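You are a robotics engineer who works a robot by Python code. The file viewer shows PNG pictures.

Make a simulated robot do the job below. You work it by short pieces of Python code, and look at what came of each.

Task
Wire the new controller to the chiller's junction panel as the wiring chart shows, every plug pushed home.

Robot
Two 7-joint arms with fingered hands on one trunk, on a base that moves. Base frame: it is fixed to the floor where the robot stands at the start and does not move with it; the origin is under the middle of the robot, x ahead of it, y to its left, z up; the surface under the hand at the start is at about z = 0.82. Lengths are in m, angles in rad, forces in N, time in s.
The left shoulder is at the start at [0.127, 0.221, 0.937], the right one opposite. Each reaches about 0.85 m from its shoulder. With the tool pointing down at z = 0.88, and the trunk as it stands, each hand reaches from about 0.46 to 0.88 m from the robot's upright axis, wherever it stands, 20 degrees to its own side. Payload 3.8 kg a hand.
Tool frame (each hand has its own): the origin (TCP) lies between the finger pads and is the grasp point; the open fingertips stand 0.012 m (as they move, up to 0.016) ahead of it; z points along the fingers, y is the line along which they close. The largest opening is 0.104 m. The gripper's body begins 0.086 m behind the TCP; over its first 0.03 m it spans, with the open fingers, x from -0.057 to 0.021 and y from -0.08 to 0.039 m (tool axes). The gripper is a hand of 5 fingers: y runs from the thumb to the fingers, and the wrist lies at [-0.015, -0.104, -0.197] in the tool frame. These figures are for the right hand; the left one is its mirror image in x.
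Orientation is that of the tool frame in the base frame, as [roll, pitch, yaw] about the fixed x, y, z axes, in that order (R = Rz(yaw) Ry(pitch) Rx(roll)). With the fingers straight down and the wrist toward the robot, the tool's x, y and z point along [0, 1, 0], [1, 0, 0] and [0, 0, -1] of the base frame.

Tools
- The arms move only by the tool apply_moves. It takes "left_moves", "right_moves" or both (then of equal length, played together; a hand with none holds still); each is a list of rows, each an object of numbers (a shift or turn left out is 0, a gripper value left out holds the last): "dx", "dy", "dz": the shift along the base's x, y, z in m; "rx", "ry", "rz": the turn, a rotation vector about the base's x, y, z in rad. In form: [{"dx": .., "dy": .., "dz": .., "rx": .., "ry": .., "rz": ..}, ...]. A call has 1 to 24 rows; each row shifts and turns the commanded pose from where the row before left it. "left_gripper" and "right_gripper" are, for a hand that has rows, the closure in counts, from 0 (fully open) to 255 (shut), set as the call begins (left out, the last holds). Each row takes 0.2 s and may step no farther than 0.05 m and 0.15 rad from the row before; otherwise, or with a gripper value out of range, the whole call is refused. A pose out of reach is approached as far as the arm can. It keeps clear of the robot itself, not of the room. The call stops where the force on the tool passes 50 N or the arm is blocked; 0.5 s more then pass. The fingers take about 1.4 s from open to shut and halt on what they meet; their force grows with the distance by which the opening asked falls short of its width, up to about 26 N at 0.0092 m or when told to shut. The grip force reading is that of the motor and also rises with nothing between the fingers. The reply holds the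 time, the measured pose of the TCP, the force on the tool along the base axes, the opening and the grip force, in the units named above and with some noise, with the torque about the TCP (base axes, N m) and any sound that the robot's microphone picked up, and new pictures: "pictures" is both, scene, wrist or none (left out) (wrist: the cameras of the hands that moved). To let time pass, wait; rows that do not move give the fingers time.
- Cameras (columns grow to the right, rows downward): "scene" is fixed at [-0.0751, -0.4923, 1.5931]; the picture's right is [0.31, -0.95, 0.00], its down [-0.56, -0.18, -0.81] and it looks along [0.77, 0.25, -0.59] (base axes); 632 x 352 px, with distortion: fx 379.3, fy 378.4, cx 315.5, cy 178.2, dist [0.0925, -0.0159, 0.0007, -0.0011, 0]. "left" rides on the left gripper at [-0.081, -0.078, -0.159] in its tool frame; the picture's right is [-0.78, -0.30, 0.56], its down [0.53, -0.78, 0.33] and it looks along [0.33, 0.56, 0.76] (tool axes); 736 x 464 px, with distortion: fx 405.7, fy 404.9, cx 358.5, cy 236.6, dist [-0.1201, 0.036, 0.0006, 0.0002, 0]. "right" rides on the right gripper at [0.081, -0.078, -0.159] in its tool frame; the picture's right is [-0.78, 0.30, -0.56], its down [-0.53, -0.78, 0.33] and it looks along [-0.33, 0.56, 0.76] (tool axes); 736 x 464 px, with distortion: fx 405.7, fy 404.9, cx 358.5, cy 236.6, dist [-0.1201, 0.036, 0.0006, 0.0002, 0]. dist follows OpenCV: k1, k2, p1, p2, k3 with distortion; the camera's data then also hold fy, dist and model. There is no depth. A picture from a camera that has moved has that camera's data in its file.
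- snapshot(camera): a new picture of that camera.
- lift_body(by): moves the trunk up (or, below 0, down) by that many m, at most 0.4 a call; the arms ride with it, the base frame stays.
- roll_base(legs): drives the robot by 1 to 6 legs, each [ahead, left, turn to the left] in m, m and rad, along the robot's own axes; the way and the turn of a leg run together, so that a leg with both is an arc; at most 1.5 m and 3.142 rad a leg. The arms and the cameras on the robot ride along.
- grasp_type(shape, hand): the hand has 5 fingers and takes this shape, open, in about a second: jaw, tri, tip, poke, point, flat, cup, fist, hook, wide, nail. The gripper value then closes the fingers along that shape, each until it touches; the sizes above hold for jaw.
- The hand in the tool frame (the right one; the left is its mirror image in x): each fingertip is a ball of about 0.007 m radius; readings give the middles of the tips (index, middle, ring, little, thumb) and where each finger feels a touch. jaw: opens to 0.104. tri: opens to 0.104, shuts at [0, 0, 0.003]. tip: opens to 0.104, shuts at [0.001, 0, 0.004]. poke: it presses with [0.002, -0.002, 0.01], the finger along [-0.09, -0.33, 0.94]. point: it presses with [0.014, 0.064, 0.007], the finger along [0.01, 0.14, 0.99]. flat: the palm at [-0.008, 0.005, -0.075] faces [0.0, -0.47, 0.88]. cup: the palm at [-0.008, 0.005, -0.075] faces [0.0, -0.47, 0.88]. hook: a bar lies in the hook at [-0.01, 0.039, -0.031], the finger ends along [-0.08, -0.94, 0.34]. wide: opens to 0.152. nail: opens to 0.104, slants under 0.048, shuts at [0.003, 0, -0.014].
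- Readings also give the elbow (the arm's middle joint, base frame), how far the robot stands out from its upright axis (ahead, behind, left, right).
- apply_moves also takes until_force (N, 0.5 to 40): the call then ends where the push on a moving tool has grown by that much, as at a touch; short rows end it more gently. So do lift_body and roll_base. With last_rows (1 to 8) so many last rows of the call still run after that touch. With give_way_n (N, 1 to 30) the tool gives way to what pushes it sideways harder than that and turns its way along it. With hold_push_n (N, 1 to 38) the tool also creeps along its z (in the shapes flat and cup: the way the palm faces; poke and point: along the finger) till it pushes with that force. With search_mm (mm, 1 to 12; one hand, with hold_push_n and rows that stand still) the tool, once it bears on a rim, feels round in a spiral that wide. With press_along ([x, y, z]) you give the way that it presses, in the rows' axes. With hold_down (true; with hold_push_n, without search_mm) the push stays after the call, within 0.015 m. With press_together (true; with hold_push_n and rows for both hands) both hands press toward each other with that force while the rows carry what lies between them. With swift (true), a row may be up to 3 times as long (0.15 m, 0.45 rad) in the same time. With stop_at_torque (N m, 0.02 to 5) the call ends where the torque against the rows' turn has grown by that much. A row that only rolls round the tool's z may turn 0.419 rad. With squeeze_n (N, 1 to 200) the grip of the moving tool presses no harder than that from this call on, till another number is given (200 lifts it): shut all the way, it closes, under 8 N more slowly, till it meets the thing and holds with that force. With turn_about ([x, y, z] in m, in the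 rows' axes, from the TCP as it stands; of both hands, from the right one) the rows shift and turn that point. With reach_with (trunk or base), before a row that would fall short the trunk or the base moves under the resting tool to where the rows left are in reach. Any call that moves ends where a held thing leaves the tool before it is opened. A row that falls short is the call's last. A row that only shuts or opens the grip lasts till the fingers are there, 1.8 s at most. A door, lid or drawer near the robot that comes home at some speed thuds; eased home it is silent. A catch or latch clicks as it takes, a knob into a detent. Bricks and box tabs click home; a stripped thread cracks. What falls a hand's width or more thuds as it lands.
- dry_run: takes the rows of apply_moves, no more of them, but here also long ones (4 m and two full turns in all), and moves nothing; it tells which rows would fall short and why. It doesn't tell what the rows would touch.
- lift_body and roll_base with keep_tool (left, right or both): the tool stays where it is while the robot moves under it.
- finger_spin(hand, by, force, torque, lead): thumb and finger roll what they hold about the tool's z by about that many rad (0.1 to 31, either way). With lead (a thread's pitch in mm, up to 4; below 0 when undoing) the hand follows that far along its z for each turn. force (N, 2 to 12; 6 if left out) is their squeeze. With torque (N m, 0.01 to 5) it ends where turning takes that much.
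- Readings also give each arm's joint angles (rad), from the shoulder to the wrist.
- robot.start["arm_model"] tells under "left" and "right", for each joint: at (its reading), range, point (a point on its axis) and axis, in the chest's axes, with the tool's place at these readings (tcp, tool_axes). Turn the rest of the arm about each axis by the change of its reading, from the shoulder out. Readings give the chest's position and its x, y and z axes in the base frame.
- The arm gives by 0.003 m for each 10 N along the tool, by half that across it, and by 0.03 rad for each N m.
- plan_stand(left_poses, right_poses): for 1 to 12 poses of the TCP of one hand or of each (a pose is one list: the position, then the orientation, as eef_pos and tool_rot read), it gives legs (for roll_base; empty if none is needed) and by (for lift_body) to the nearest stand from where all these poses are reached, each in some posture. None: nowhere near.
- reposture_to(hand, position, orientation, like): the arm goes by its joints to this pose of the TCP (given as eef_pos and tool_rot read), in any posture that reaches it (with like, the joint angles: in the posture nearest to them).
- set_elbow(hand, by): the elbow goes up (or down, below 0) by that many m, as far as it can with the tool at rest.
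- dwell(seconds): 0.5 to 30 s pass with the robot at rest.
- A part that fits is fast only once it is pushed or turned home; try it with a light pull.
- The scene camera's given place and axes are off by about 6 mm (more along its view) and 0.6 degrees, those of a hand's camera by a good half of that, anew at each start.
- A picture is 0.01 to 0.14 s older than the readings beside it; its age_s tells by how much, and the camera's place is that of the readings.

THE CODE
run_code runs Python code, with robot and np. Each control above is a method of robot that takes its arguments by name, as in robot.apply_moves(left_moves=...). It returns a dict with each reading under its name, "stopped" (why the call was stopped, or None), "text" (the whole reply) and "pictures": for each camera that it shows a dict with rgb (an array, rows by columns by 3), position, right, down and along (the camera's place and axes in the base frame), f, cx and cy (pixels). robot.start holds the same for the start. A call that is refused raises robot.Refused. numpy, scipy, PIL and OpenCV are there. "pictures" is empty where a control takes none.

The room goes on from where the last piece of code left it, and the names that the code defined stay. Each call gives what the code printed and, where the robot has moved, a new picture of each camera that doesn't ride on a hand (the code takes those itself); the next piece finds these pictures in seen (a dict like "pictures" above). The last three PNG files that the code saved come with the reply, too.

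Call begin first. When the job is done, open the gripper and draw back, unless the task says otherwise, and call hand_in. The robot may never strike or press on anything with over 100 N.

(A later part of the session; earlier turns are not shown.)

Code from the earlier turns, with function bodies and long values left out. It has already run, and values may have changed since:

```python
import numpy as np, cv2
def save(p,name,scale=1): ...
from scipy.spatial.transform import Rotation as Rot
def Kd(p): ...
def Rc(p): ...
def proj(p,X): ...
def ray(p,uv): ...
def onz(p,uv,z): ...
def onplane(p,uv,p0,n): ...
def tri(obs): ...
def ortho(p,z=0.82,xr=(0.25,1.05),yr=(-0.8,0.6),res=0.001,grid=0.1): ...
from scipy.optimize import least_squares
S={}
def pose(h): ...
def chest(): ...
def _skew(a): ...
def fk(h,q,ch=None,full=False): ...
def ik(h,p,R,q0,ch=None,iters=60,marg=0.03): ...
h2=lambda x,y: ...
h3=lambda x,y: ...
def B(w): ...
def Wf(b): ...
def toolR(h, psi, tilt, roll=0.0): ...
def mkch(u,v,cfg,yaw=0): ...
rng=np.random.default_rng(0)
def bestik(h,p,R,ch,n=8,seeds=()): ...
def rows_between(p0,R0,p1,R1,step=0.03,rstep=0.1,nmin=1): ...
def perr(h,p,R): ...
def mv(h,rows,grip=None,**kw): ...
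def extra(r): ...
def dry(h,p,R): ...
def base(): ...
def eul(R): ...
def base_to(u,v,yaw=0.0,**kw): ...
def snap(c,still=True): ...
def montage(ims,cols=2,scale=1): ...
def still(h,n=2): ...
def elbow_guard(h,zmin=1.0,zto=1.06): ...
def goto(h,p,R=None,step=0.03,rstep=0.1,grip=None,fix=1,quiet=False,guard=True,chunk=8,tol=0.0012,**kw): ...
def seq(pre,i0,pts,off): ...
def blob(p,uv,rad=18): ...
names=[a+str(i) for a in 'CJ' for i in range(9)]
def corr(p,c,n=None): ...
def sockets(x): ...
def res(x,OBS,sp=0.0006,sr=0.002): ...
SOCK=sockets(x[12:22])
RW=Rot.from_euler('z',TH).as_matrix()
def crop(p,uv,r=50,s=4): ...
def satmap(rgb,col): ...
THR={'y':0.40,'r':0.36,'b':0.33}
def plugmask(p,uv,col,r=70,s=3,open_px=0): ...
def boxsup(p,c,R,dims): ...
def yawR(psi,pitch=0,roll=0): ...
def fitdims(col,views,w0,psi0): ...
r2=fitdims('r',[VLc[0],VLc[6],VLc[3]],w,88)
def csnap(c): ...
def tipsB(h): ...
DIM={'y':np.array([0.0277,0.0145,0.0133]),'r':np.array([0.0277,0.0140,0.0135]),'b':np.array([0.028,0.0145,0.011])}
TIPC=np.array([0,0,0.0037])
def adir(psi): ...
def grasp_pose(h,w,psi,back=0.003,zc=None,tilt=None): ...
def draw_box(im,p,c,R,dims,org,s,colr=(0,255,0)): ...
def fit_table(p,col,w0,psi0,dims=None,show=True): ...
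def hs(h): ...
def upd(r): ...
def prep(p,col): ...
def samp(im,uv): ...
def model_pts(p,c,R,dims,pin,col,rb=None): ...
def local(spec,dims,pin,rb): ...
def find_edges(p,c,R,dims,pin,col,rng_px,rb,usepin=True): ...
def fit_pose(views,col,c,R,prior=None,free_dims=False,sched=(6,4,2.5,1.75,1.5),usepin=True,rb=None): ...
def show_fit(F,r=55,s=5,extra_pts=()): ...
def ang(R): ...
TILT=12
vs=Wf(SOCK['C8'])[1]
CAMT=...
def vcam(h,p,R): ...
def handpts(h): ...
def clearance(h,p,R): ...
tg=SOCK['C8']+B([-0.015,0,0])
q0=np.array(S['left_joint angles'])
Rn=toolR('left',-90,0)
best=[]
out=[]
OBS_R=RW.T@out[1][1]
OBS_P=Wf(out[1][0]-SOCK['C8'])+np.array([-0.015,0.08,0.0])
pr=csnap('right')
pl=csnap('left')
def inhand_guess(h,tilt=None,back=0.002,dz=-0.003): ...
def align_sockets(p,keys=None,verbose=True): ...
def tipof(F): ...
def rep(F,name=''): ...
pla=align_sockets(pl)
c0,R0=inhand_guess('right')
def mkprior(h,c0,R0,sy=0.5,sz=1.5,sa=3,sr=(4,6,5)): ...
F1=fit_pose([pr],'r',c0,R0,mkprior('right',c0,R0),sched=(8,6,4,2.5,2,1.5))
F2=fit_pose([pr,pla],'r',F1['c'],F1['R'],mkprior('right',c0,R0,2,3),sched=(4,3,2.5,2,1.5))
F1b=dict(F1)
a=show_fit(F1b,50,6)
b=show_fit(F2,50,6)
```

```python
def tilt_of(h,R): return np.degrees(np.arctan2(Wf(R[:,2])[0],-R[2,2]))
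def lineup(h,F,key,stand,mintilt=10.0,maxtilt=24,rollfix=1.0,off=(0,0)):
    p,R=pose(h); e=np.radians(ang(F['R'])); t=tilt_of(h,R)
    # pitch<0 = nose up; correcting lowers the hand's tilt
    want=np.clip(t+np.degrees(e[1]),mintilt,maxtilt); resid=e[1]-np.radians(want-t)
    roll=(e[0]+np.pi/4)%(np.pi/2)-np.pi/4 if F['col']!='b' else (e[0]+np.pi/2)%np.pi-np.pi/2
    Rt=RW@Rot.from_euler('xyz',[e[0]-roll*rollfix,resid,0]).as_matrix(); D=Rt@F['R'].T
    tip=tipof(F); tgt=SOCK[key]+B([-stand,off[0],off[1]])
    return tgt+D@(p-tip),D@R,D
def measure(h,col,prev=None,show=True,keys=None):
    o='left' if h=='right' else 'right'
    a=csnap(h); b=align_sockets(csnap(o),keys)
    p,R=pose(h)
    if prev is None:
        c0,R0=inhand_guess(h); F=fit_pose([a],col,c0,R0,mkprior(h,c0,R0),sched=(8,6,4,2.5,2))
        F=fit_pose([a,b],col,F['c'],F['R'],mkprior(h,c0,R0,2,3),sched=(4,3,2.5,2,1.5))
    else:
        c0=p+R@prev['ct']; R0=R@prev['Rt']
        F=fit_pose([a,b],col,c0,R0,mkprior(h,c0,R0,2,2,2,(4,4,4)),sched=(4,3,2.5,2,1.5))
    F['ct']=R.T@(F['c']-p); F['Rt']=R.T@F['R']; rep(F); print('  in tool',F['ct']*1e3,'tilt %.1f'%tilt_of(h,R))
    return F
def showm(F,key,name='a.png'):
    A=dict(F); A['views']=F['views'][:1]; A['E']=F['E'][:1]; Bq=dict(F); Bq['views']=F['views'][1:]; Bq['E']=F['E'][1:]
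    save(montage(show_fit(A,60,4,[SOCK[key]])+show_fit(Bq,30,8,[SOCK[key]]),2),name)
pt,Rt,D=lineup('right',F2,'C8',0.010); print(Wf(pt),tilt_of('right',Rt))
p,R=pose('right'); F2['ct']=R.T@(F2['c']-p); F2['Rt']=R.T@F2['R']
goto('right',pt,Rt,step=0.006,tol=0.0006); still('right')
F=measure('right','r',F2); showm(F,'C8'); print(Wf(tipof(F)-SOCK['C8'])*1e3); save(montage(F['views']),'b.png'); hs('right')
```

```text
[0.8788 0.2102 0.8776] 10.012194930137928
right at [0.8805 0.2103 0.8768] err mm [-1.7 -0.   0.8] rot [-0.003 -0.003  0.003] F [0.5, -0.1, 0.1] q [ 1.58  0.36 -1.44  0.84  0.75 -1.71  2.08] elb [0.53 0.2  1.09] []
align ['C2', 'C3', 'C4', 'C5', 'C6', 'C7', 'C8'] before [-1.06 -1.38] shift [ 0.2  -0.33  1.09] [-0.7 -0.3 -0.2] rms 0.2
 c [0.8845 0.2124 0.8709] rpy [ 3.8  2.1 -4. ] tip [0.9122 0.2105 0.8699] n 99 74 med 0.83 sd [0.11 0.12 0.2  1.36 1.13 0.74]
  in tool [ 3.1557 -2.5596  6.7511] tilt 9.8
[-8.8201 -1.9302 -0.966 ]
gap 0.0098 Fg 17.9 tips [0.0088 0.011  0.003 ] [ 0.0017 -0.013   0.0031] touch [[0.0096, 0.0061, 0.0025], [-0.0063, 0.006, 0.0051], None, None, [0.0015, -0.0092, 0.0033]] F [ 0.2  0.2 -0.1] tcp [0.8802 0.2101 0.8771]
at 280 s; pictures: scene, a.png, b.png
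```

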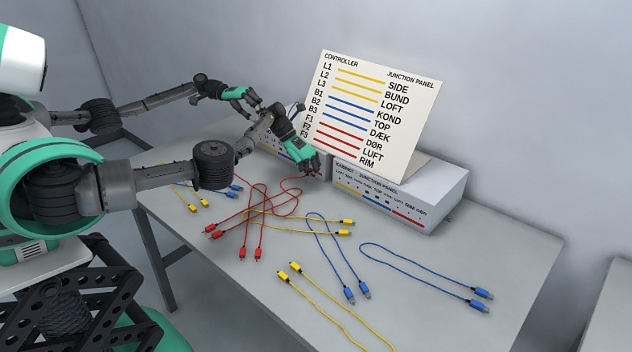

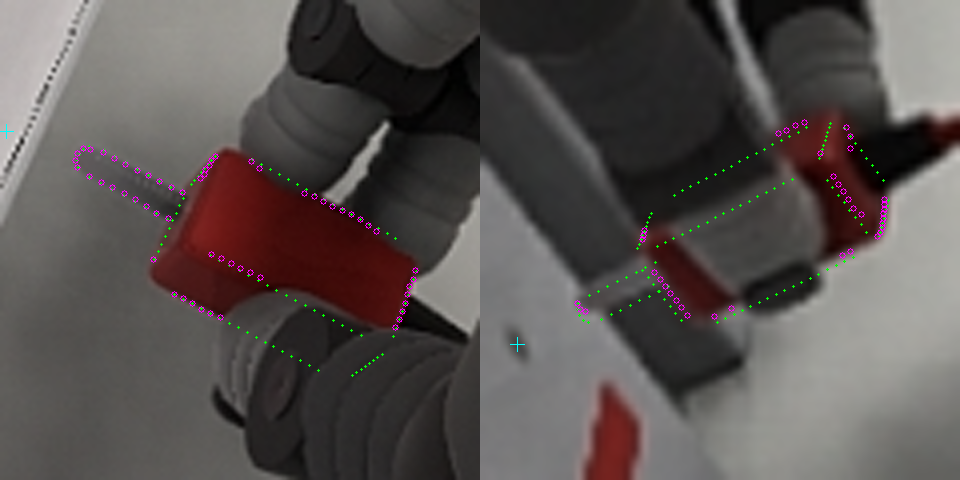

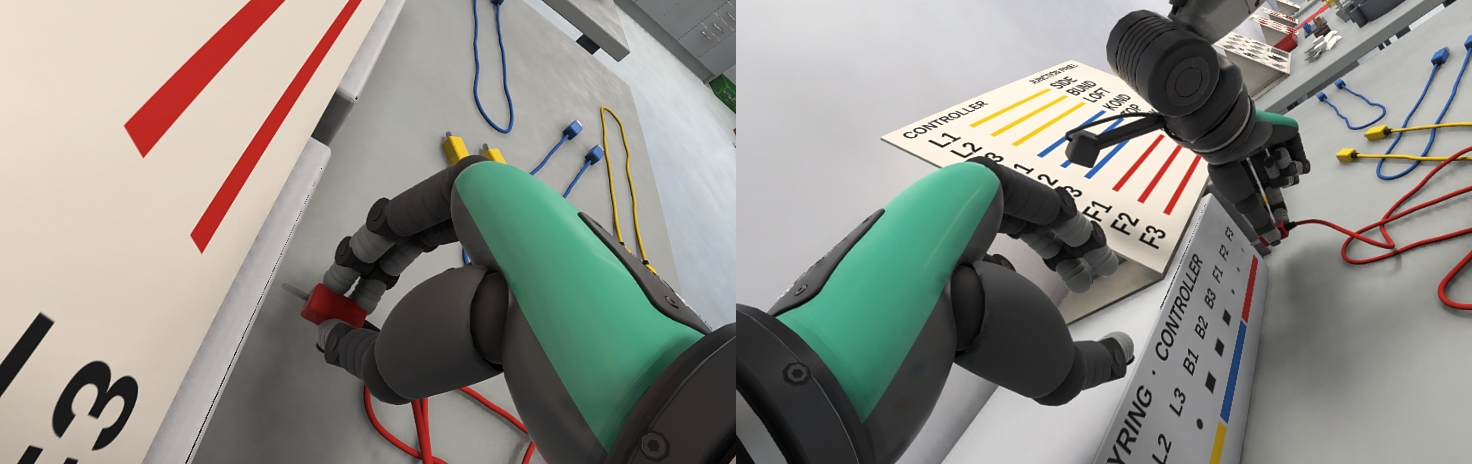

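```python
import inspect
def find_edges(p,c,R,dims,pin,col,rng_px,rb,usepin=True):
    spec=model_pts(p,c,R,dims,pin,col); k,s,e,n=spec; X=c+local(spec,dims,pin,rb)@R.T
    uv=proj(p,X); d=proj(p,X+1e-4*e@R.T)-uv; d/=np.linalg.norm(d,axis=1,keepdims=True)+1e-12
    nn=np.c_[d[:,1],-d[:,0]]; o=proj(p,X+1e-4*n@R.T)-uv; nn*=np.sign((nn*o).sum(1))[:,None]
    I=prep(p,col); ts=np.arange(-rng_px-1,rng_px+1.01,0.25); G=uv[:,None]+nn[:,None]*ts[None,:,None]
    sat=samp(I['sat'],G); ch=samp(I['ch'],G); val=samp(I['val'],G)
    ok=np.zeros(len(k),bool); tt=np.zeros(len(k)); T=THR[col]
    hid=np.zeros(len(k),bool)
    for C_,r_ in p.get('occ',[]):
        v=X-p['position']; L=np.linalg.norm(v,axis=1); v/=L[:,None]; t=v@(C_-p['position']); dd=np.linalg.norm(p['position']+v*t[:,None]-C_,axis=1)
        hid|=(dd<r_)&(t<L+0.001)
    # pin points hidden behind the body
    camL=(p['position']-c)@R; XL=local(spec,dims,pin,rb)
    for i in np.where(k>=2)[0]:
        dv=camL-XL[i]; dv/=np.linalg.norm(dv); Q=XL[i]+dv*np.arange(0.001,0.03,0.001)[:,None]
        if (np.abs(Q)<dims/2+0.0008).all(1).any(): hid[i]=True
    bgv=samp(I['val'],uv+nn*(rng_px+2)); pinv=None
    mp=(k>=2)&~hid
    if mp.any():
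        cl=c+np.outer(dims[0]/2+pin[0]*np.linspace(0.4,0.8,5),R[:,0]); pinv=np.median(samp(I['val'],proj(p,cl)))
    for i in range(len(k)):
        if hid[i] or not(2<uv[i,0]<p['rgb'].shape[1]-3 and 2<uv[i,1]<p['rgb'].shape[0]-3): continue
        if k[i]==0: g=-(ch[i,8:]-ch[i,:-8])/max(ch[i].max(),20); thr=0.25
        elif k[i]==1: g=np.abs(val[i,8:]-val[i,:-8])*((sat[i,8:]>T*1.3)&(sat[i,:-8]>T*1.3)); thr=4
        else:
            if not usepin: continue
            sg=1 if bgv[i]>=pinv-6 else -1
            g=sg*(val[i,8:]-val[i,:-8])*((sat[i,8:]<0.2)&(sat[i,:-8]<0.2)); thr=8
        t=ts[4:-4]; j=np.argmax(g*np.exp(-0.5*(t/(rng_px*1.2))**2))
        while 0<j<len(g)-1 and max(g[j-1],g[j+1])>g[j]: j+=1 if g[j+1]>g[j-1] else -1
        if g[j]<thr or j==0 or j==len(g)-1 or g[j-1]==0 or g[j+1]==0: continue
        a,b=max(0,j-3),min(len(g),j+4); wv=np.clip(g[a:b]-0.7*g[j],0,None); tt[i]=(wv*t[a:b]).sum()/wv.sum()
        if k[i]==0 and not(sat[i,j]>T and sat[i,min(j+10,len(ts)-1)]<T*1.2): continue
        ok[i]=True
    return [a[ok] for a in spec],(uv+nn*tt[:,None])[ok],nn[ok]
def occluders(h):
    p,R=pose(h); ft=np.array(S[h+'_fingertips']); out=[]
    for i,dirn in((0,[0,0.35,-0.94]),(4,[0,-0.35,-0.94])):
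        for t in np.arange(0,0.05,0.005): out.append((p+R@(ft[i]+np.array(dirn)*t),0.0085+0.1*t))
    return out
oc=occluders('right')
for v in F['views']: v['occ']=oc
p,R=pose('right'); c0=p+R@F2['ct']; R0=R@F2['Rt']
F=fit_pose(F['views'],'r',c0,R0,mkprior('right',c0,R0,2,2,2,(4,4,4)),sched=(3,2.5,2,1.5)); rep(F); print(Wf(tipof(F)-SOCK['C8'])*1e3); showm(F,'C8')
save(crop(F['views'][1],proj(F['views'][1],tipof(F))[0],22,20),'b.png')
```

```text
c [0.8846 0.2126 0.8713] rpy [ 1.4 -1.5 -2.3] tip [0.9124 0.2115 0.872 ] n 91 73 med 0.71 sd [0.12 0.14 0.24 1.58 0.95 0.66]
[-8.6583 -0.881   1.1828]
at 280 s; pictures: a.png, b.png
```

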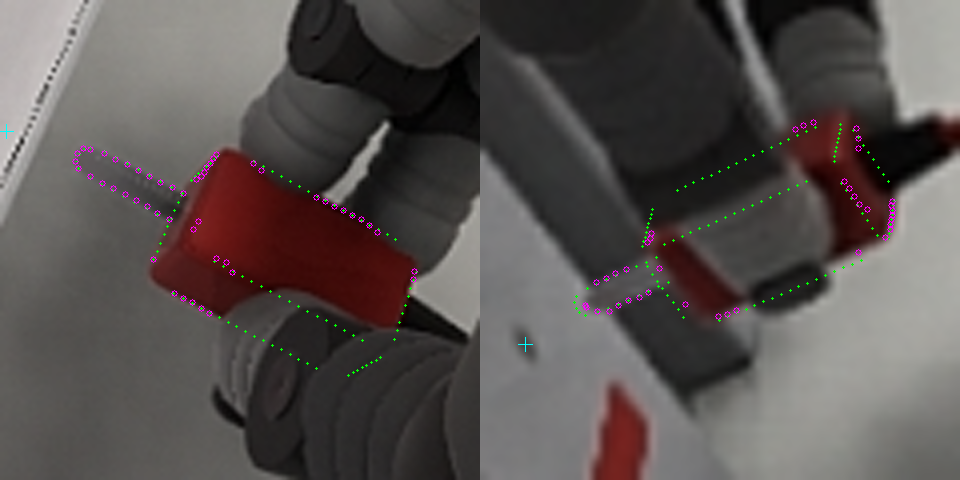

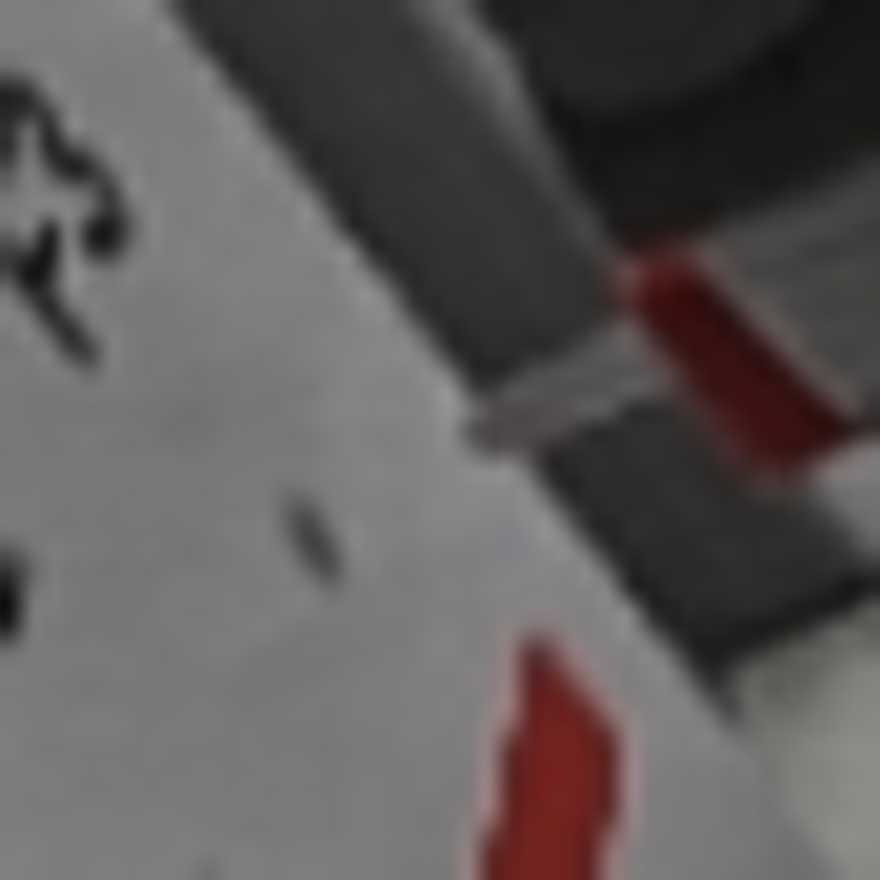

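```python
p,R=pose('right'); F['ct']=R.T@(F['c']-p); F['Rt']=R.T@F['R']
def tipnow(h,F,key):
    p,R=pose(h); return Wf(p+R@(F['ct']+F['Rt'][:,0]*(F['dims'][0]/2+F['pin'][0]))-SOCK[key])*1e3
def wrow(du=0,dv=0,dz=0):
    d=B([du,dv,dz]); return dict(dx=d[0],dy=d[1],dz=d[2])
pt,Rt,D=lineup('right',F,'C8',0.004,rollfix=0)
goto('right',pt,Rt,step=0.003,tol=0.0006,guard=False); print(tipnow('right',F,'C8'))
for i in range(4):
    r=mv('right',[wrow(0.001)]*4,until_force=4); still('right',2)
    print(tipnow('right',F,'C8').round(1),np.round(Wf(S['right_mean force'] if 'right_mean force' in S else S['right_contact_force']),1),r['stopped'],extra(r))
    if r['stopped']: break
hs('right')
a=csnap('right'); b=csnap('left'); save(montage([crop(a,(310,300),60,4),crop(b,proj(b,SOCK['C8'])[0],30,8)]),'a.png')
```

```text
right at [0.8852 0.2087 0.8766] err mm [-0.3  1.  -0.8] rot [ 0.001  0.004 -0.001] F [-0.4, -0.4, 1.1] q [ 1.58  0.38 -1.44  0.85  0.74 -1.68  2.05] elb [0.53 0.19 1.08] []
[-3.689  -0.9496  0.9102]
[ 0.2 -1.4  1.1] [ 0.   0.1 -0.1] None []
[ 3.6 -0.4  0.6] [-0.8  0.6  0.3] None []
[ 6.9 -0.5  0.8] [-3.7 -0.3  0.9] None []
[10.3 -0.1  2.1] [-5.1  0.5  0.7] None []
gap 0.0093 Fg 18.1 tips [0.009  0.0105 0.0034] [-0.0012 -0.0134  0.0035] touch [[0.0085, 0.0067, 0.0031], [-0.0102, 0.0051, 0.0027], None, None, [-0.0006, -0.0093, 0.0029]] F [-5.1  0.5  0.7] tcp [0.8992 0.2095 0.8779]
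at 291 s; pictures: scene, a.png
```

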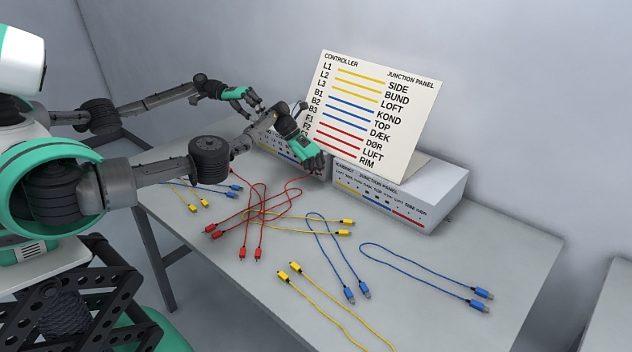

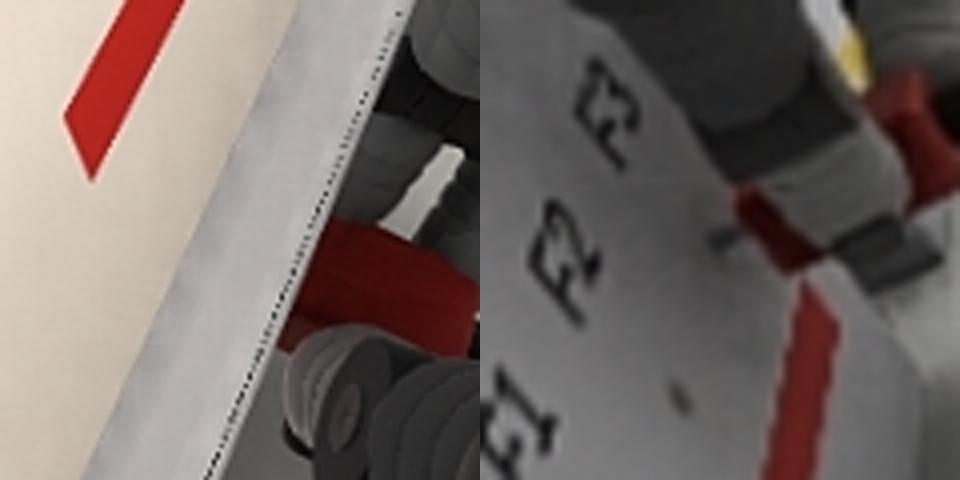

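```python
def Fw(h): return Wf(S.get(h+'_mean force',S[h+'_contact_force']))
for i in range(7):
    r=mv('right',[wrow(0.001)]*2+[{}]*3,until_force=8)
    print(tipnow('right',F,'C8').round(1),Fw('right').round(1),r['stopped'],extra(r),{k:r[k] for k in r if 'sound' in k or 'hear' in k},S.get('right_touch'))
    if r['stopped'] or Fw('right')[0]<-14: break
hs('right'); print(r['text'])
a=csnap('right'); b=csnap('left'); save(montage([crop(a,(310,300),60,4),crop(b,proj(b,SOCK['C8'])[0],30,8)]),'a.png'); save(b,'b.png',2)
```

```text
[10.4 -1.9  1.5] [-8.3  1.   0.9] None [] {} [[0.009, 0.0046, 0.0028], [-0.0104, 0.0065, 0.0025], None, None, [-0.0009, -0.0086, 0.0032]]
[12.6 -0.3  0.7] [-10.7   1.    1.5] None [] {} [[0.0064, 0.0058, 0.0027], [-0.0103, 0.0053, 0.0035], None, None, [-0.0006, -0.0085, 0.0031]]
[13.  -0.7  3. ] [-10.7   2.2   0.5] None [] {} [[0.0072, 0.0052, 0.0033], [-0.0102, 0.0057, 0.0029], None, None, [-0.0011, -0.0088, 0.0033]]
[15.4 -0.7  0.5] [-13.    1.9   1.3] None [] {} [[0.0069, 0.0056, 0.0028], [-0.0101, 0.0059, 0.0025], None, None, [-0.0024, -0.0092, 0.002]]
[17.9 -0.2  2.5] [-10.7   2.    1.1] None [] {'heard': 'snap'} [[0.0069, 0.0055, 0.0033], [-0.01, 0.0063, 0.0031], None, None, [-0.0014, -0.0091, 0.0026]]
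[19.  0.  1.] [-15.7   3.    0.6] None [] {} [[0.0075, 0.0055, 0.003], [-0.0097, 0.0043, 0.0029], None, None, [-0.0008, -0.0097, 0.0024]]
gap 0.0104 Fg 18.5 tips [0.0079 0.0095 0.0033] [-0.0005 -0.0139  0.0026] touch [[0.0075, 0.0055, 0.003], [-0.0097, 0.0043, 0.0029], None, None, [-0.0008, -0.0097, 0.0024]] F [-15.7   3.    0.6] tcp [0.9079 0.2097 0.8769]
clock: 298.5
left_eef_pos: [0.9909, 0.0842, 0.9935]
left_tool_rot: [2.39, -0.06, -0.056]
left_contact_force: [-0.4, -0.6, 0.6]
left_mean force: [-0.05, -0.03, -0.2]
left_torque: [-0.02, 0.0, 0.02]
left_finger_gap: 0.0278
left_finger_force: 0.2
left_shape: tri
left_fingertips: [[-0.0095, 0.0215, 0.0038], [0.0086, 0.0209, 0.0044], [0.0249, -0.0068, -0.0555], [0.0352, -0.0087, -0.0622], [-0.0002, -0.0224, 0.0027]]
left_joint angles: [1.276, 0.267, -0.77, 0.951, 1.965, -0.883, -1.199]
left_elbow: [0.7751, 0.5174, 1.016]
right_eef_pos: [0.9184, -0.1573, 0.8769]
right_tool_rot: [3.116, -0.173, -0.37]
right_contact_force: [-12.8, 9.5, 0.7]
right_mean force: [-13.35, 8.8, 0.58]
right_torque: [0.03, 0.02, 0.0]
right_finger_gap: 0.0104
right_finger_force: 18.5
right_shape: tri
right_fingertips: [[0.0079, 0.0095, 0.0033], [-0.0102, 0.0088, 0.0029], [-0.0246, -0.004, -0.0663], [-0.0367, -0.0069, -0.0711], [-0.0005, -0.0139, 0.0026]]
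right_touch: [[0.0075, 0.0055, 0.003], [-0.0097, 0.0043, 0.0029], -, -, [-0.0008, -0.0097, 0.0024]]
right_joint angles: [1.6, 0.187, -1.436, 0.492, 0.724, -1.559, 1.929]
right_elbow: [0.5891, 0.0217, 1.0902]
right joints allow a turn about the tool's z of: [0.0, -2.618]
trunk travel left (down, up): [-0.207, 0.249]
robot x, y, heading: [0.3687, 0.3843, -0.4]
stands out: [0.736, 0.386, 0.361, 0.344]
chest position: [0.3838, 0.3797, 1.1329]
chest axes: [[0.9083, -0.3856, -0.1623], [0.3908, 0.9205, -0.0002], [0.1495, -0.0632, 0.9867]]
at 299 s; pictures: scene, a.png, b.png
```

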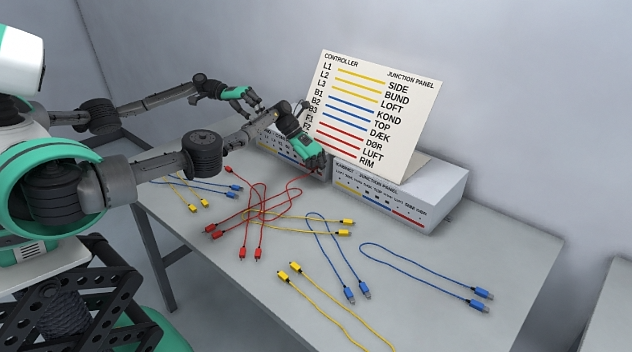

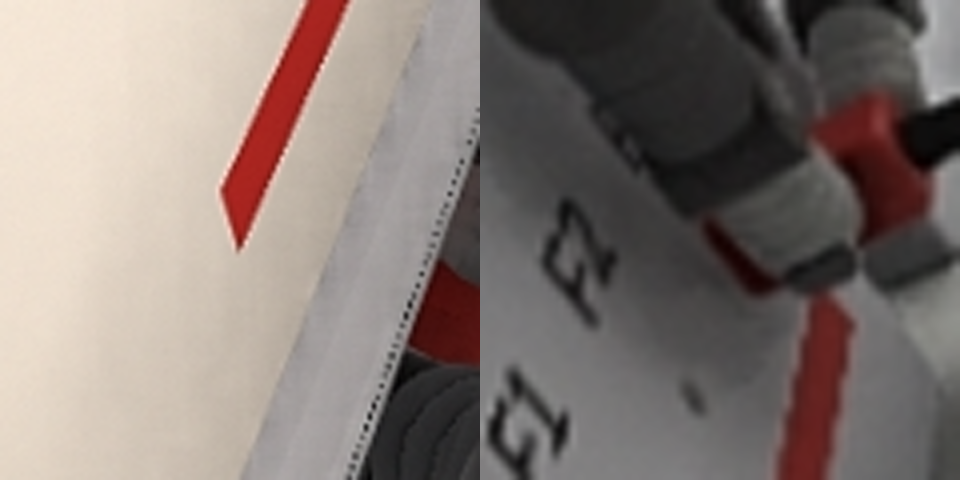

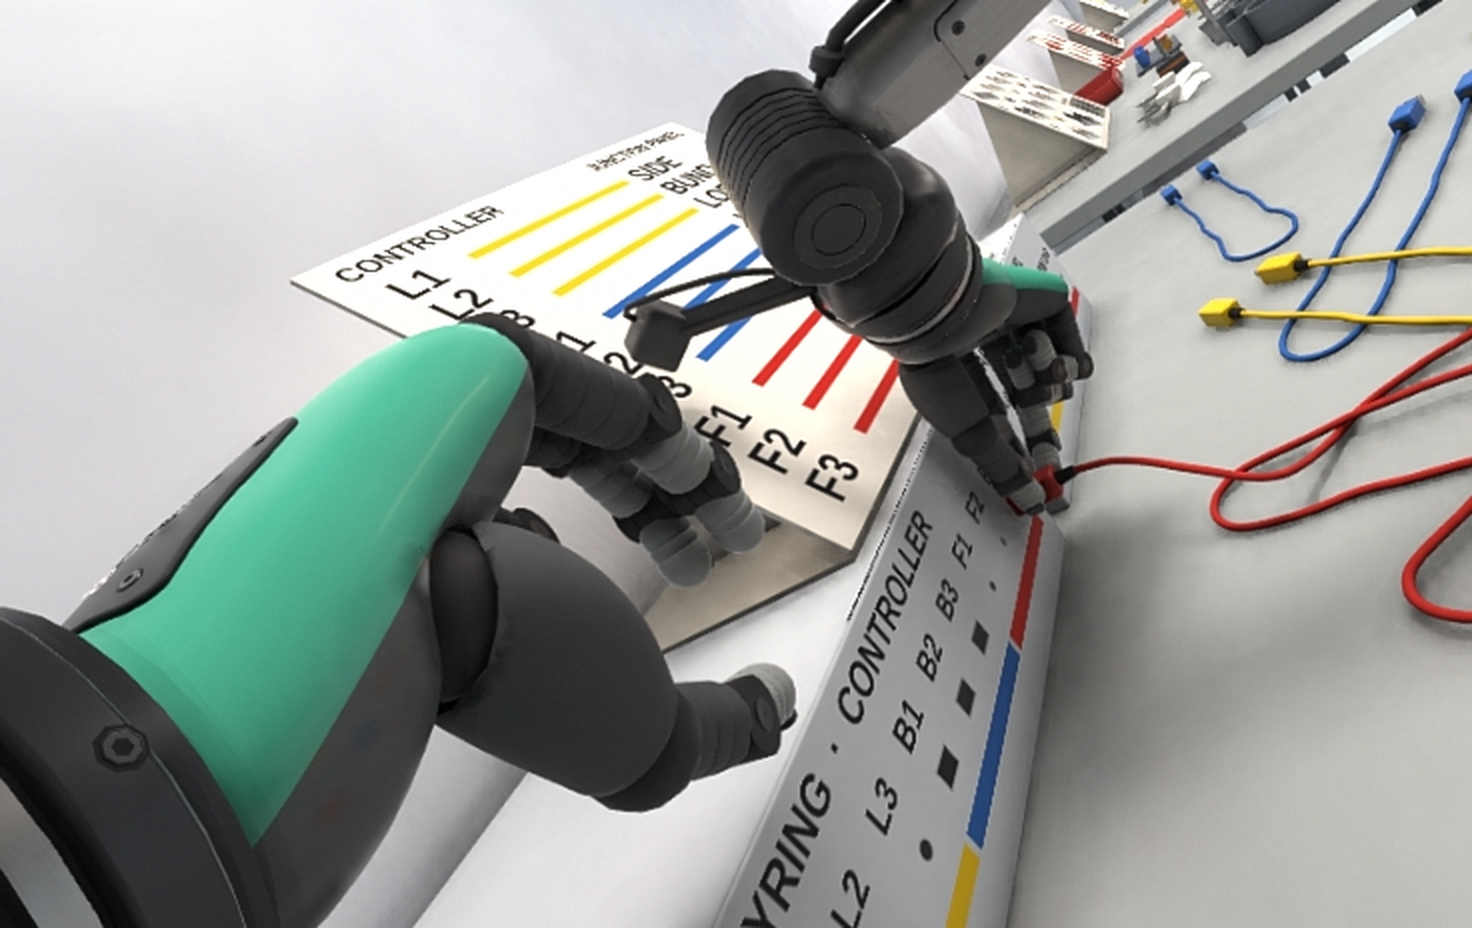

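```python
def heard(r): return r.get('heard','')
for i in range(8):
    f=Fw('right')[0]
    if f>1.5: break
    r=mv('right',[wrow(-0.0015 if f<-4 else -0.001)]*(2 if f<-8 else 1)+[{}]*3); print(tipnow('right',F,'C8').round(1),Fw('right').round(1),heard(r))
r=mv('right',[wrow(0.001)]+[{}]*2); print(Fw('right').round(1))
r=mv('right',[{}],200); still('right'); hs('right'); print(heard(r))
r=mv('right',[wrow(-0.003,0,0.008)]*4+[wrow(-0.01,0,0.005)]*3,until_force=5); print(r['stopped'],heard(r)); still('right')
a=csnap('right'); b=align_sockets(csnap('left'))
def homefit(views,key,col):
    c0=SOCK[key]+B([-DIM[col][0]/2,0,0]); R0=RW.copy()
    G=fit_pose(views,col,c0,R0,mkprior(None,c0,R0,0.7,0.7,5,(8,3,3)),sched=(5,4,2.5,2,1.5),usepin=False); rep(G,key); print('  offset from home mm',(Wf(G['c']-c0)*1e3).round(2)); return G
G=homefit([a,b],'C8','r'); showm(G,'C8'); save(a,'b.png',2)
```

```text
[17.7  1.1  0.3] [-8.7  2.3  0. ] 
[17.   1.8  1.2] [-3.7  1.7  0.6] 
[16.7  1.7  1.2] [-1.   2.9  0.6] 
[16.5  0.4  0.4] [1.8 2.1 0.4] 
[0.3 2.2 0.8]
gap 0.0236 Fg 0.0 tips [0.0095 0.0178 0.0045] [ 0.     -0.0201  0.0025] touch None F [-0.1  0.2  0.1] tcp [0.9041 0.2089 0.8756]

None 
align ['C2', 'C3', 'C4', 'C5', 'C6', 'C7', 'J0'] before [-0.56 -0.59] shift [ 0.27 -0.24  0.64] [ 0.3 -0.7 -0.5] rms 0.32
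C8 c [0.9091 0.213  0.8712] rpy [ 2.  -1.4  1. ] tip [0.9369 0.2134 0.8718] n 151 122 med 0.47 sd [0.09 0.09 0.15 0.71 1.02 0.67]
  offset from home mm [1.86 0.57 0.3 ]
at 309 s; pictures: scene, a.png, b.png
```

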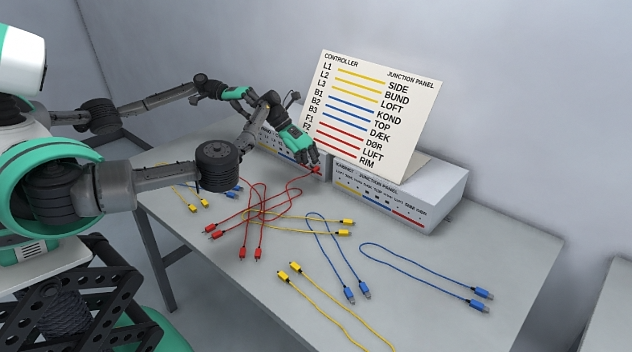

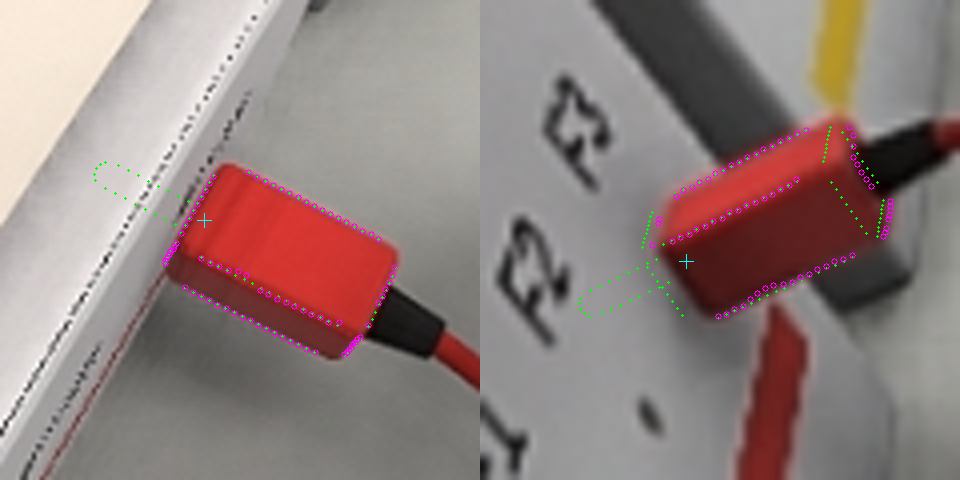

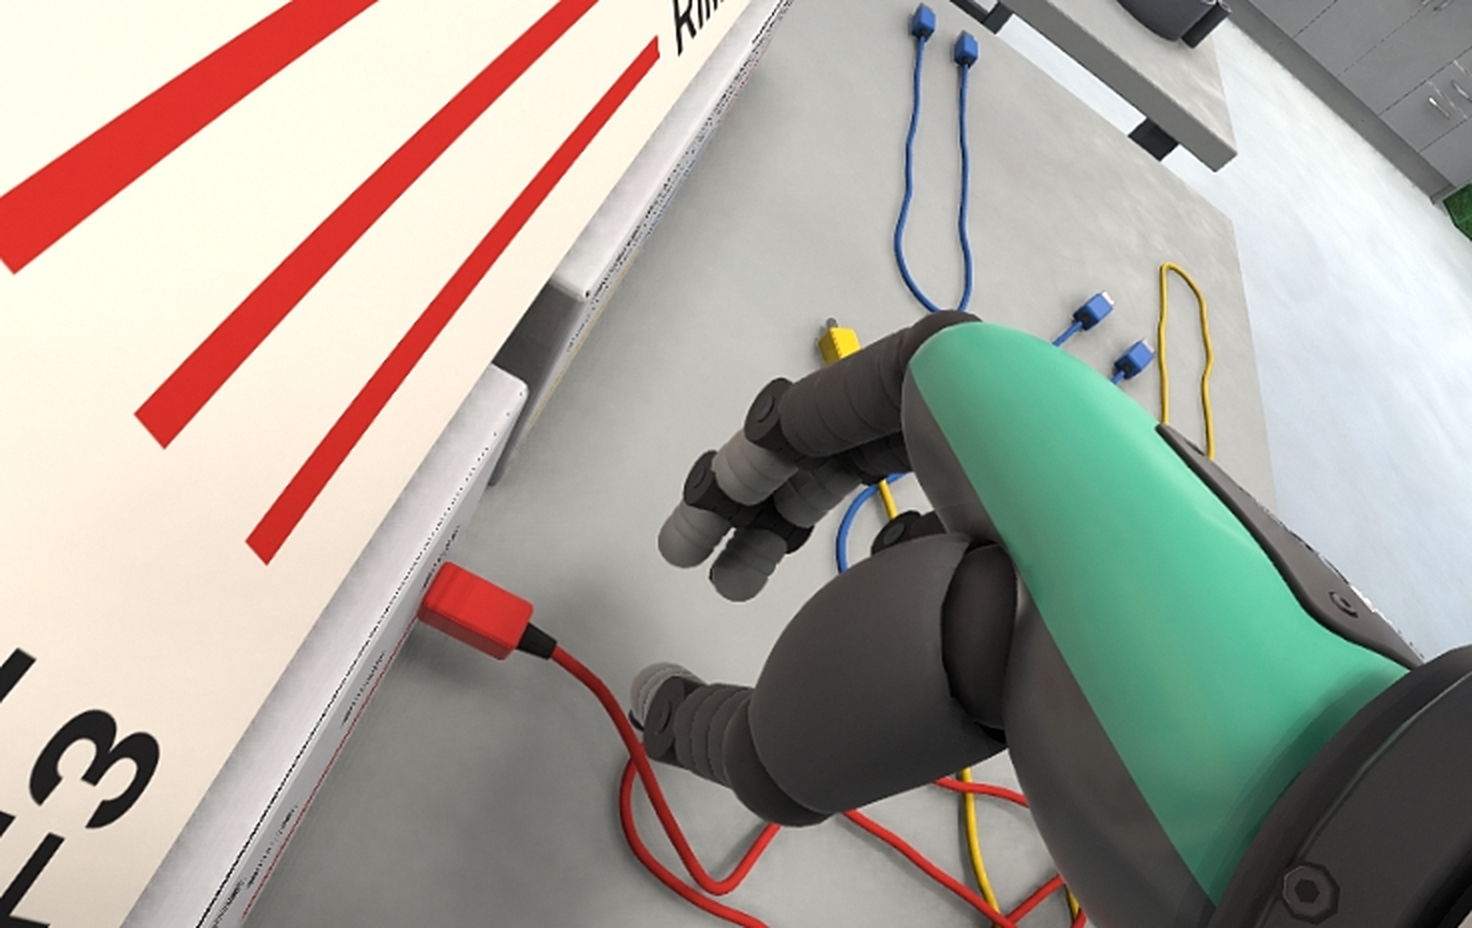

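```python
DONE={'C8':'redA'}
def park(h,z=1.08):
    u,v,a=base(); s=1 if h=='left' else -1
    p=Wf(pose(h)[0])
    if p[0]>0.8 or p[2]<0.95: goto(h,B([min(p[0],0.8),p[1],max(p[2],0.97)]),quiet=True,fix=0)
    goto(h,B([u+0.42,v+s*0.38,z]),toolR(h,-s*90,0),quiet=True,fix=0,step=0.04,rstep=0.13)
def hover(h,col,w,psi,tilt=None,open_=183,up=0.04,backoff=0.025):
    pg,Rg=grasp_pose(h,w,psi,back=0.002,tilt=tilt); ph=pg+B(-adir(psi)*backoff)+[0,0,up]
    p,R=pose(h); far=np.linalg.norm((ph-p)[:2])>0.04 or Rot.from_matrix(Rg@R.T).magnitude()>0.4
    if far:
        zc=max(p[2],0.94)
        if p[2]<0.93: goto(h,[p[0],p[1],0.94],quiet=True,fix=0)
        r=goto(h,[ph[0],ph[1],0.94],Rg,quiet=True,fix=0,grip=open_,step=0.04,rstep=0.13)
        if r['stopped']: return None
        dp,dr=perr(h,[ph[0],ph[1],0.94],Rg)
        if np.linalg.norm(dp)>0.015 or np.linalg.norm(dr)>0.08: print('not reached'); return None
    goto(h,ph,Rg,grip=open_); still(h)
    pic=csnap(h); w,psi,im=fit_table(pic,col,w,psi); save(im,'a.png'); save(pic,'b.png',1.5)
    return w,psi
park('left')
goto('right',B([0.80,0.25,0.94]),quiet=True)
base_to(0.21,0.50)
w,psi=hover('right','r',r2[:3],87)
```

```text
base [ 0.21   0.502 -0.007] None []
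right at [0.748  0.4556 0.8739] err mm [ 1.4 -0.2 -1.3] rot [ 0.005 -0.003  0.007] F [0.4, -0.7, -0.6] q [ 1.6   0.72 -1.61  1.94  0.82 -1.17  1.51] elb [0.5  0.11 1.09] []
plug r [0.7514 0.4821 0.8277] psi 87.3 rms 0.49
at 323 s; pictures: scene, a.png, b.png
```

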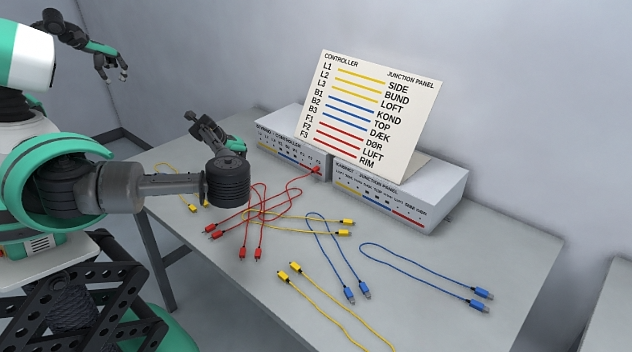

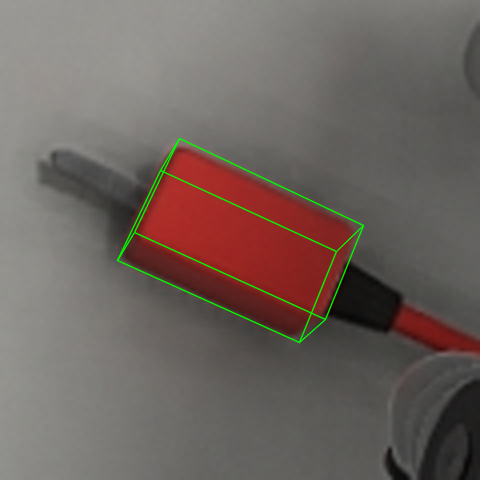

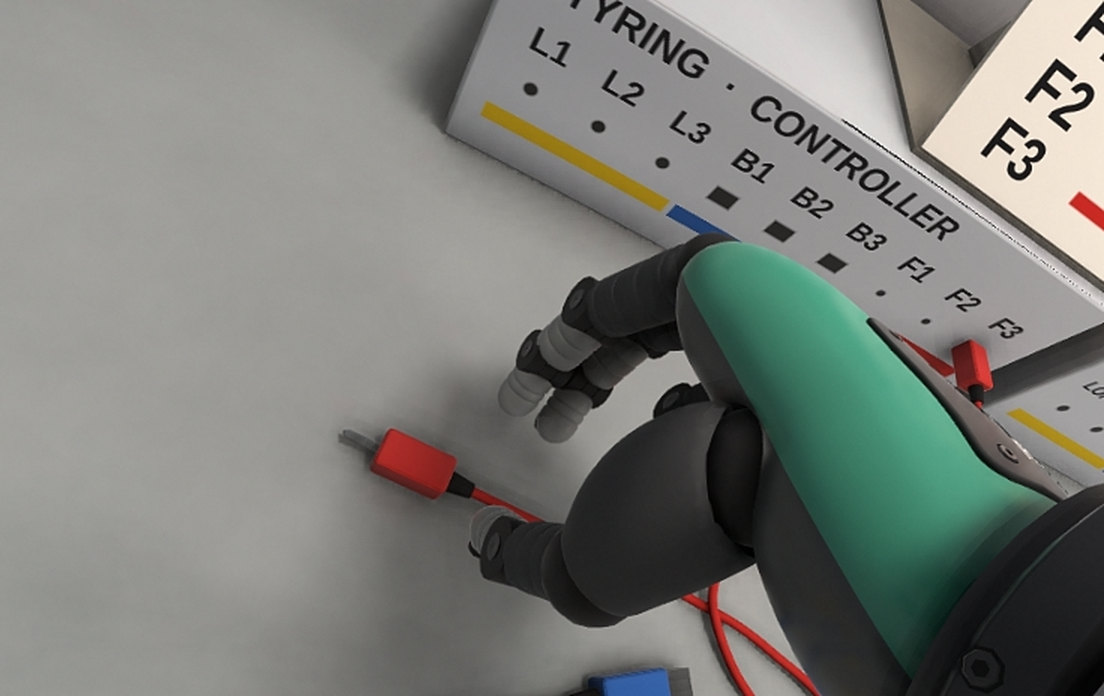

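```python
def grab(h,col,w,psi,tilt=None,back=0.0015,sq=18,lift=0.05,relook=True,up=0.0003):
    pg,Rg=grasp_pose(h,w,psi,back=back,zc=0.8300,tilt=tilt)
    goto(h,pg+[0,0,0.018],Rg,quiet=True,fix=0)
    r=goto(h,pg+[0,0,0.005],Rg,step=0.007,quiet=True,fix=0,guard=False,until_force=5)
    if r['stopped']: hs(h); return False
    if relook:
        still(h); pic=csnap(h); pic['occ']=occluders(h)
        c0=B(w); R0=yawR(np.radians(psi))
        G=fit_pose([pic],col,c0,R0,mkprior(h,c0,R0,3,0.2,3,(0.5,0.5,4)),sched=(5,4,2.5,2),usepin=False)
        w2=Wf(G['c']); d=w2-w; print('relook',(d*1e3).round(1),'psi',ang(G['R'])[2],G['n'],G['inl'])
        if np.linalg.norm(d[:2])<0.004 and G['inl']>25: w=np.array([w2[0],w2[1],w[2]])
        pg,Rg=grasp_pose(h,w,psi,back=back,zc=0.8300,tilt=tilt)
    dp,dr=perr(h,pg,Rg)
    r=mv(h,[dict(dx=dp[0],dy=dp[1],dz=-0.001)]+[dict(dz=-0.001)]*9,until_force=2.0)
    print('touchdown',bool(r['stopped']),'tips z',tipsB(h)[[0,1,4],2],S.get(h+'_touch'),'xy err',(Wf(perr(h,pg,Rg)[0])*1e3).round(1))
    if tipsB(h)[[0,1,4],2].min()>0.8320: print('too high'); return False
    i0=crop(csnap(h),(330 if h=='right' else 390,300),60,4)
    mv(h,[dict(dz=up)])
    r=mv(h,[{}],255,squeeze_n=sq); still(h,2); hs(h)
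    r=mv(h,[dict(dz=0.005)]*2+[dict(dz=(lift-0.01)/3)]*3+[{}]*2); hs(h); print(r['stopped'],heard(r))
    save(montage([i0,crop(csnap(h),(330 if h=='right' else 390,300),60,4)]),'a.png')
    return True
TILT=13
grab('right','r',w,psi)
```

```text
relook [-1.3 -0.1 -0.1] psi 86.9 50 37
touchdown True tips z [0.8325 0.8292 0.8309] [None, [-0.0131, 0.0193, 0.0112], None, None, None] xy err [-0.2  1.4 -0.5]
gap 0.0116 Fg 18.2 tips [0.0084 0.0125 0.0029] [-0.0009 -0.014   0.0034] touch [[0.0077, 0.007, 0.0026], [-0.0077, 0.0071, 0.003], None, None, [-0.0001, -0.0085, 0.0029]] F [-0.1  0.  -0.1] tcp [0.7505 0.4779 0.8339]
gap 0.0116 Fg 18.1 tips [0.0084 0.0125 0.0029] [-0.0009 -0.014   0.0034] touch [[0.0074, 0.0072, 0.0026], [-0.008, 0.0072, 0.0028], None, None, [0.0009, -0.0075, 0.003]] F [ 0.1 -0.2  0.3] tcp [0.751  0.4792 0.8838]
None
at 331 s; pictures: scene, a.png
```

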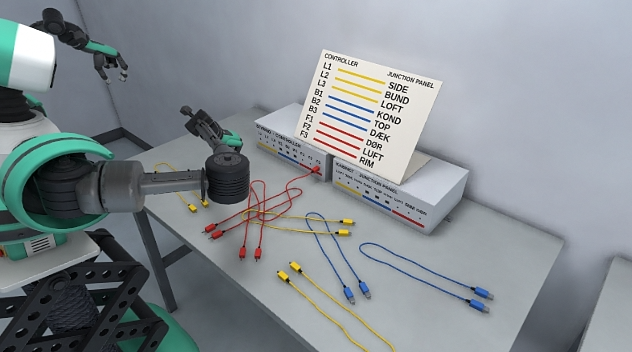

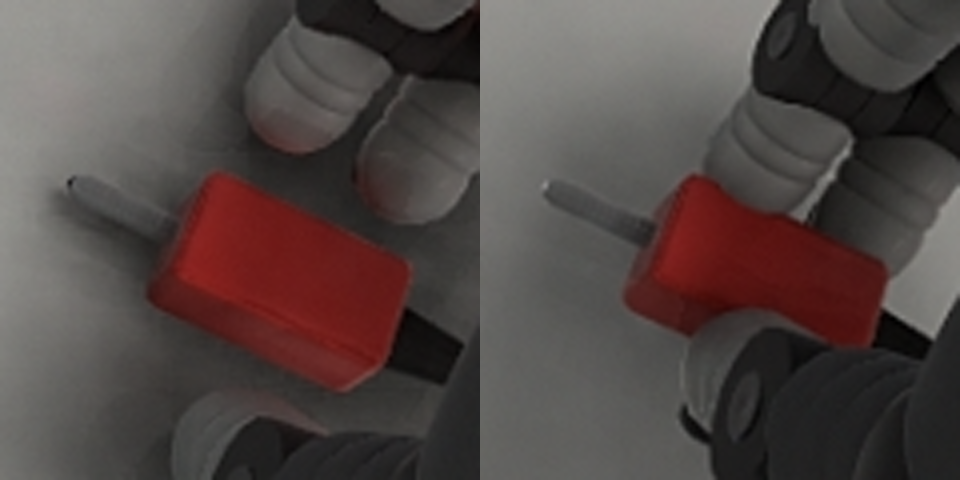

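```python
def other(h): return 'left' if h=='right' else 'right'
def obs_pose(o,key,extra_v=0.0):
    if o=='left': return SOCK[key]+B(OBS_P+[0,extra_v,0]),RW@OBS_R
    M=np.diag([1,-1,1.]); return SOCK[key]+B(M@(OBS_P+[0,extra_v,0])),RW@M@OBS_R@np.diag([-1,1,1.])
def stage(h,key,tilt=None,u=0.85):
    v=Wf(SOCK[key])[1]; R=toolR(h,0,TILT if tilt is None else tilt)
    r=goto(h,B([u-0.01,v,0.905]),R,step=0.02,rstep=0.08,quiet=True,fix=0)
    r=goto(h,B([u,v,0.877]),R,step=0.012,fix=0); hs(h)
def observe(h,key):
    o=other(h); p,R=obs_pose(o,key); s=1 if o=='left' else -1
    goto(o,p+B([-0.06,s*0.06,0.03]),R,quiet=True,fix=0,step=0.04,rstep=0.13); goto(o,p,R,fix=0); still(o)
def measure(h,col,prev=None,keys=None,tilt=None):
    o=other(h); a=csnap(h); b=align_sockets(csnap(o),keys or [k for k in names if k not in DONE]); oc=occluders(h); a['occ']=oc; b['occ']=oc
    p,R=pose(h)
    if prev is None:
        c0,R0=inhand_guess(h,tilt); F=fit_pose([a],col,c0,R0,mkprior(h,c0,R0),sched=(8,6,4,2.5,2))
        F=fit_pose([a,b],col,F['c'],F['R'],mkprior(h,c0,R0,2,3),sched=(4,4,3,2.5,2,1.5))
    else:
        c0=p+R@prev['ct']; R0=R@prev['Rt']
        F=fit_pose([a,b],col,c0,R0,mkprior(h,c0,R0,2,2,2,(4,4,4)),sched=(4,3,2.5,2,1.5))
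    F['ct']=R.T@(F['c']-p); F['Rt']=R.T@F['R']; rep(F); print('  in tool',(F['ct']*1e3).round(1),'tilt %.1f'%tilt_of(h,R))
    return F
goto('right',B([0.75,0.46,0.93]),quiet=True,fix=0)
goto('right',B([0.76,0.24,0.93]),toolR('right',15,TILT),step=0.02,rstep=0.08,fix=0); hs('right')
base_to(0.21,0.17); hs('right')
stage('right','J7'); observe('right','J7')
F=measure('right','r'); showm(F,'J7'); save(montage(F['views']),'b.png')
```

```text
right at [0.7608 0.2393 0.9295] err mm [-0.8  0.7  0.5] rot [-0.007  0.003  0.002] F [0.9, -0.1, 0.3] q [ 1.67  0.9  -1.52  1.88  0.9  -1.84  2.27] elb [0.47 0.07 1.11] []
gap 0.0112 Fg 18.3 tips [0.0093 0.0115 0.0025] [-0.0009 -0.014   0.0034] touch [[0.0092, 0.007, 0.0026], [-0.0083, 0.0079, 0.0026], None, None, [0.0001, -0.0088, 0.0026]] F [0.9 0.3 0.3] tcp [0.7608 0.2393 0.9295]
base [ 0.215  0.17  -0.01 ] None []
gap 0.0111 Fg 18.0 tips [0.009  0.0122 0.0051] [ 0.0009 -0.0117  0.0031] touch [[0.0088, 0.0071, 0.0031], [-0.0078, 0.0076, 0.004], None, None, [-0.0003, -0.0081, 0.0029]] F [0.5 0.1 0.6] tcp [ 0.7597 -0.096   0.9307]
right at [ 0.8482 -0.1305  0.8759] err mm [ 1.8 -1.2  1.1] rot [-0.004 -0.001  0.008] F [-0.3, 0.7, -0.4] q [ 1.6   0.63 -1.54  1.29  0.85 -1.74  2.28] elb [ 0.52 -0.2   1.1 ] []
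gap 0.0111 Fg 18.0 tips [0.009  0.0122 0.0051] [ 0.0009 -0.0117  0.0031] touch [[0.009, 0.0071, 0.0029], [-0.0073, 0.0068, 0.0027], None, None, [0.0004, -0.0082, 0.0033]] F [-0.5  0.5 -0.4] tcp [ 0.8482 -0.1305  0.8759]
left at [0.8839 0.1169 0.9907] err mm [-1.4 -0.2  0.9] rot [ 0.001 -0.001 -0.001] F [0.7, -0.2, -0.4] q [ 1.44  0.43 -1.23  1.08  2.43 -0.65 -1.29] elb [0.54 0.48 1.06] []
align ['J1', 'J2', 'J3', 'J4', 'J5', 'J6', 'J7', 'J8'] before [0.04 0.78] shift [ 0.1   0.47 -0.2 ] [ 0.6 -0.2  0. ] rms 0.16
 c [ 0.852  -0.1303  0.8697] rpy [ 1.7 -1.5 -0.6] tip [ 0.8798 -0.1306  0.8704] n 104 96 med 0.55 sd [0.1  0.14 0.22 1.64 0.81 0.55]
  in tool [-0.2 -0.8  6.6] tilt 12.8
at 349 s; pictures: scene, a.png, b.png
```

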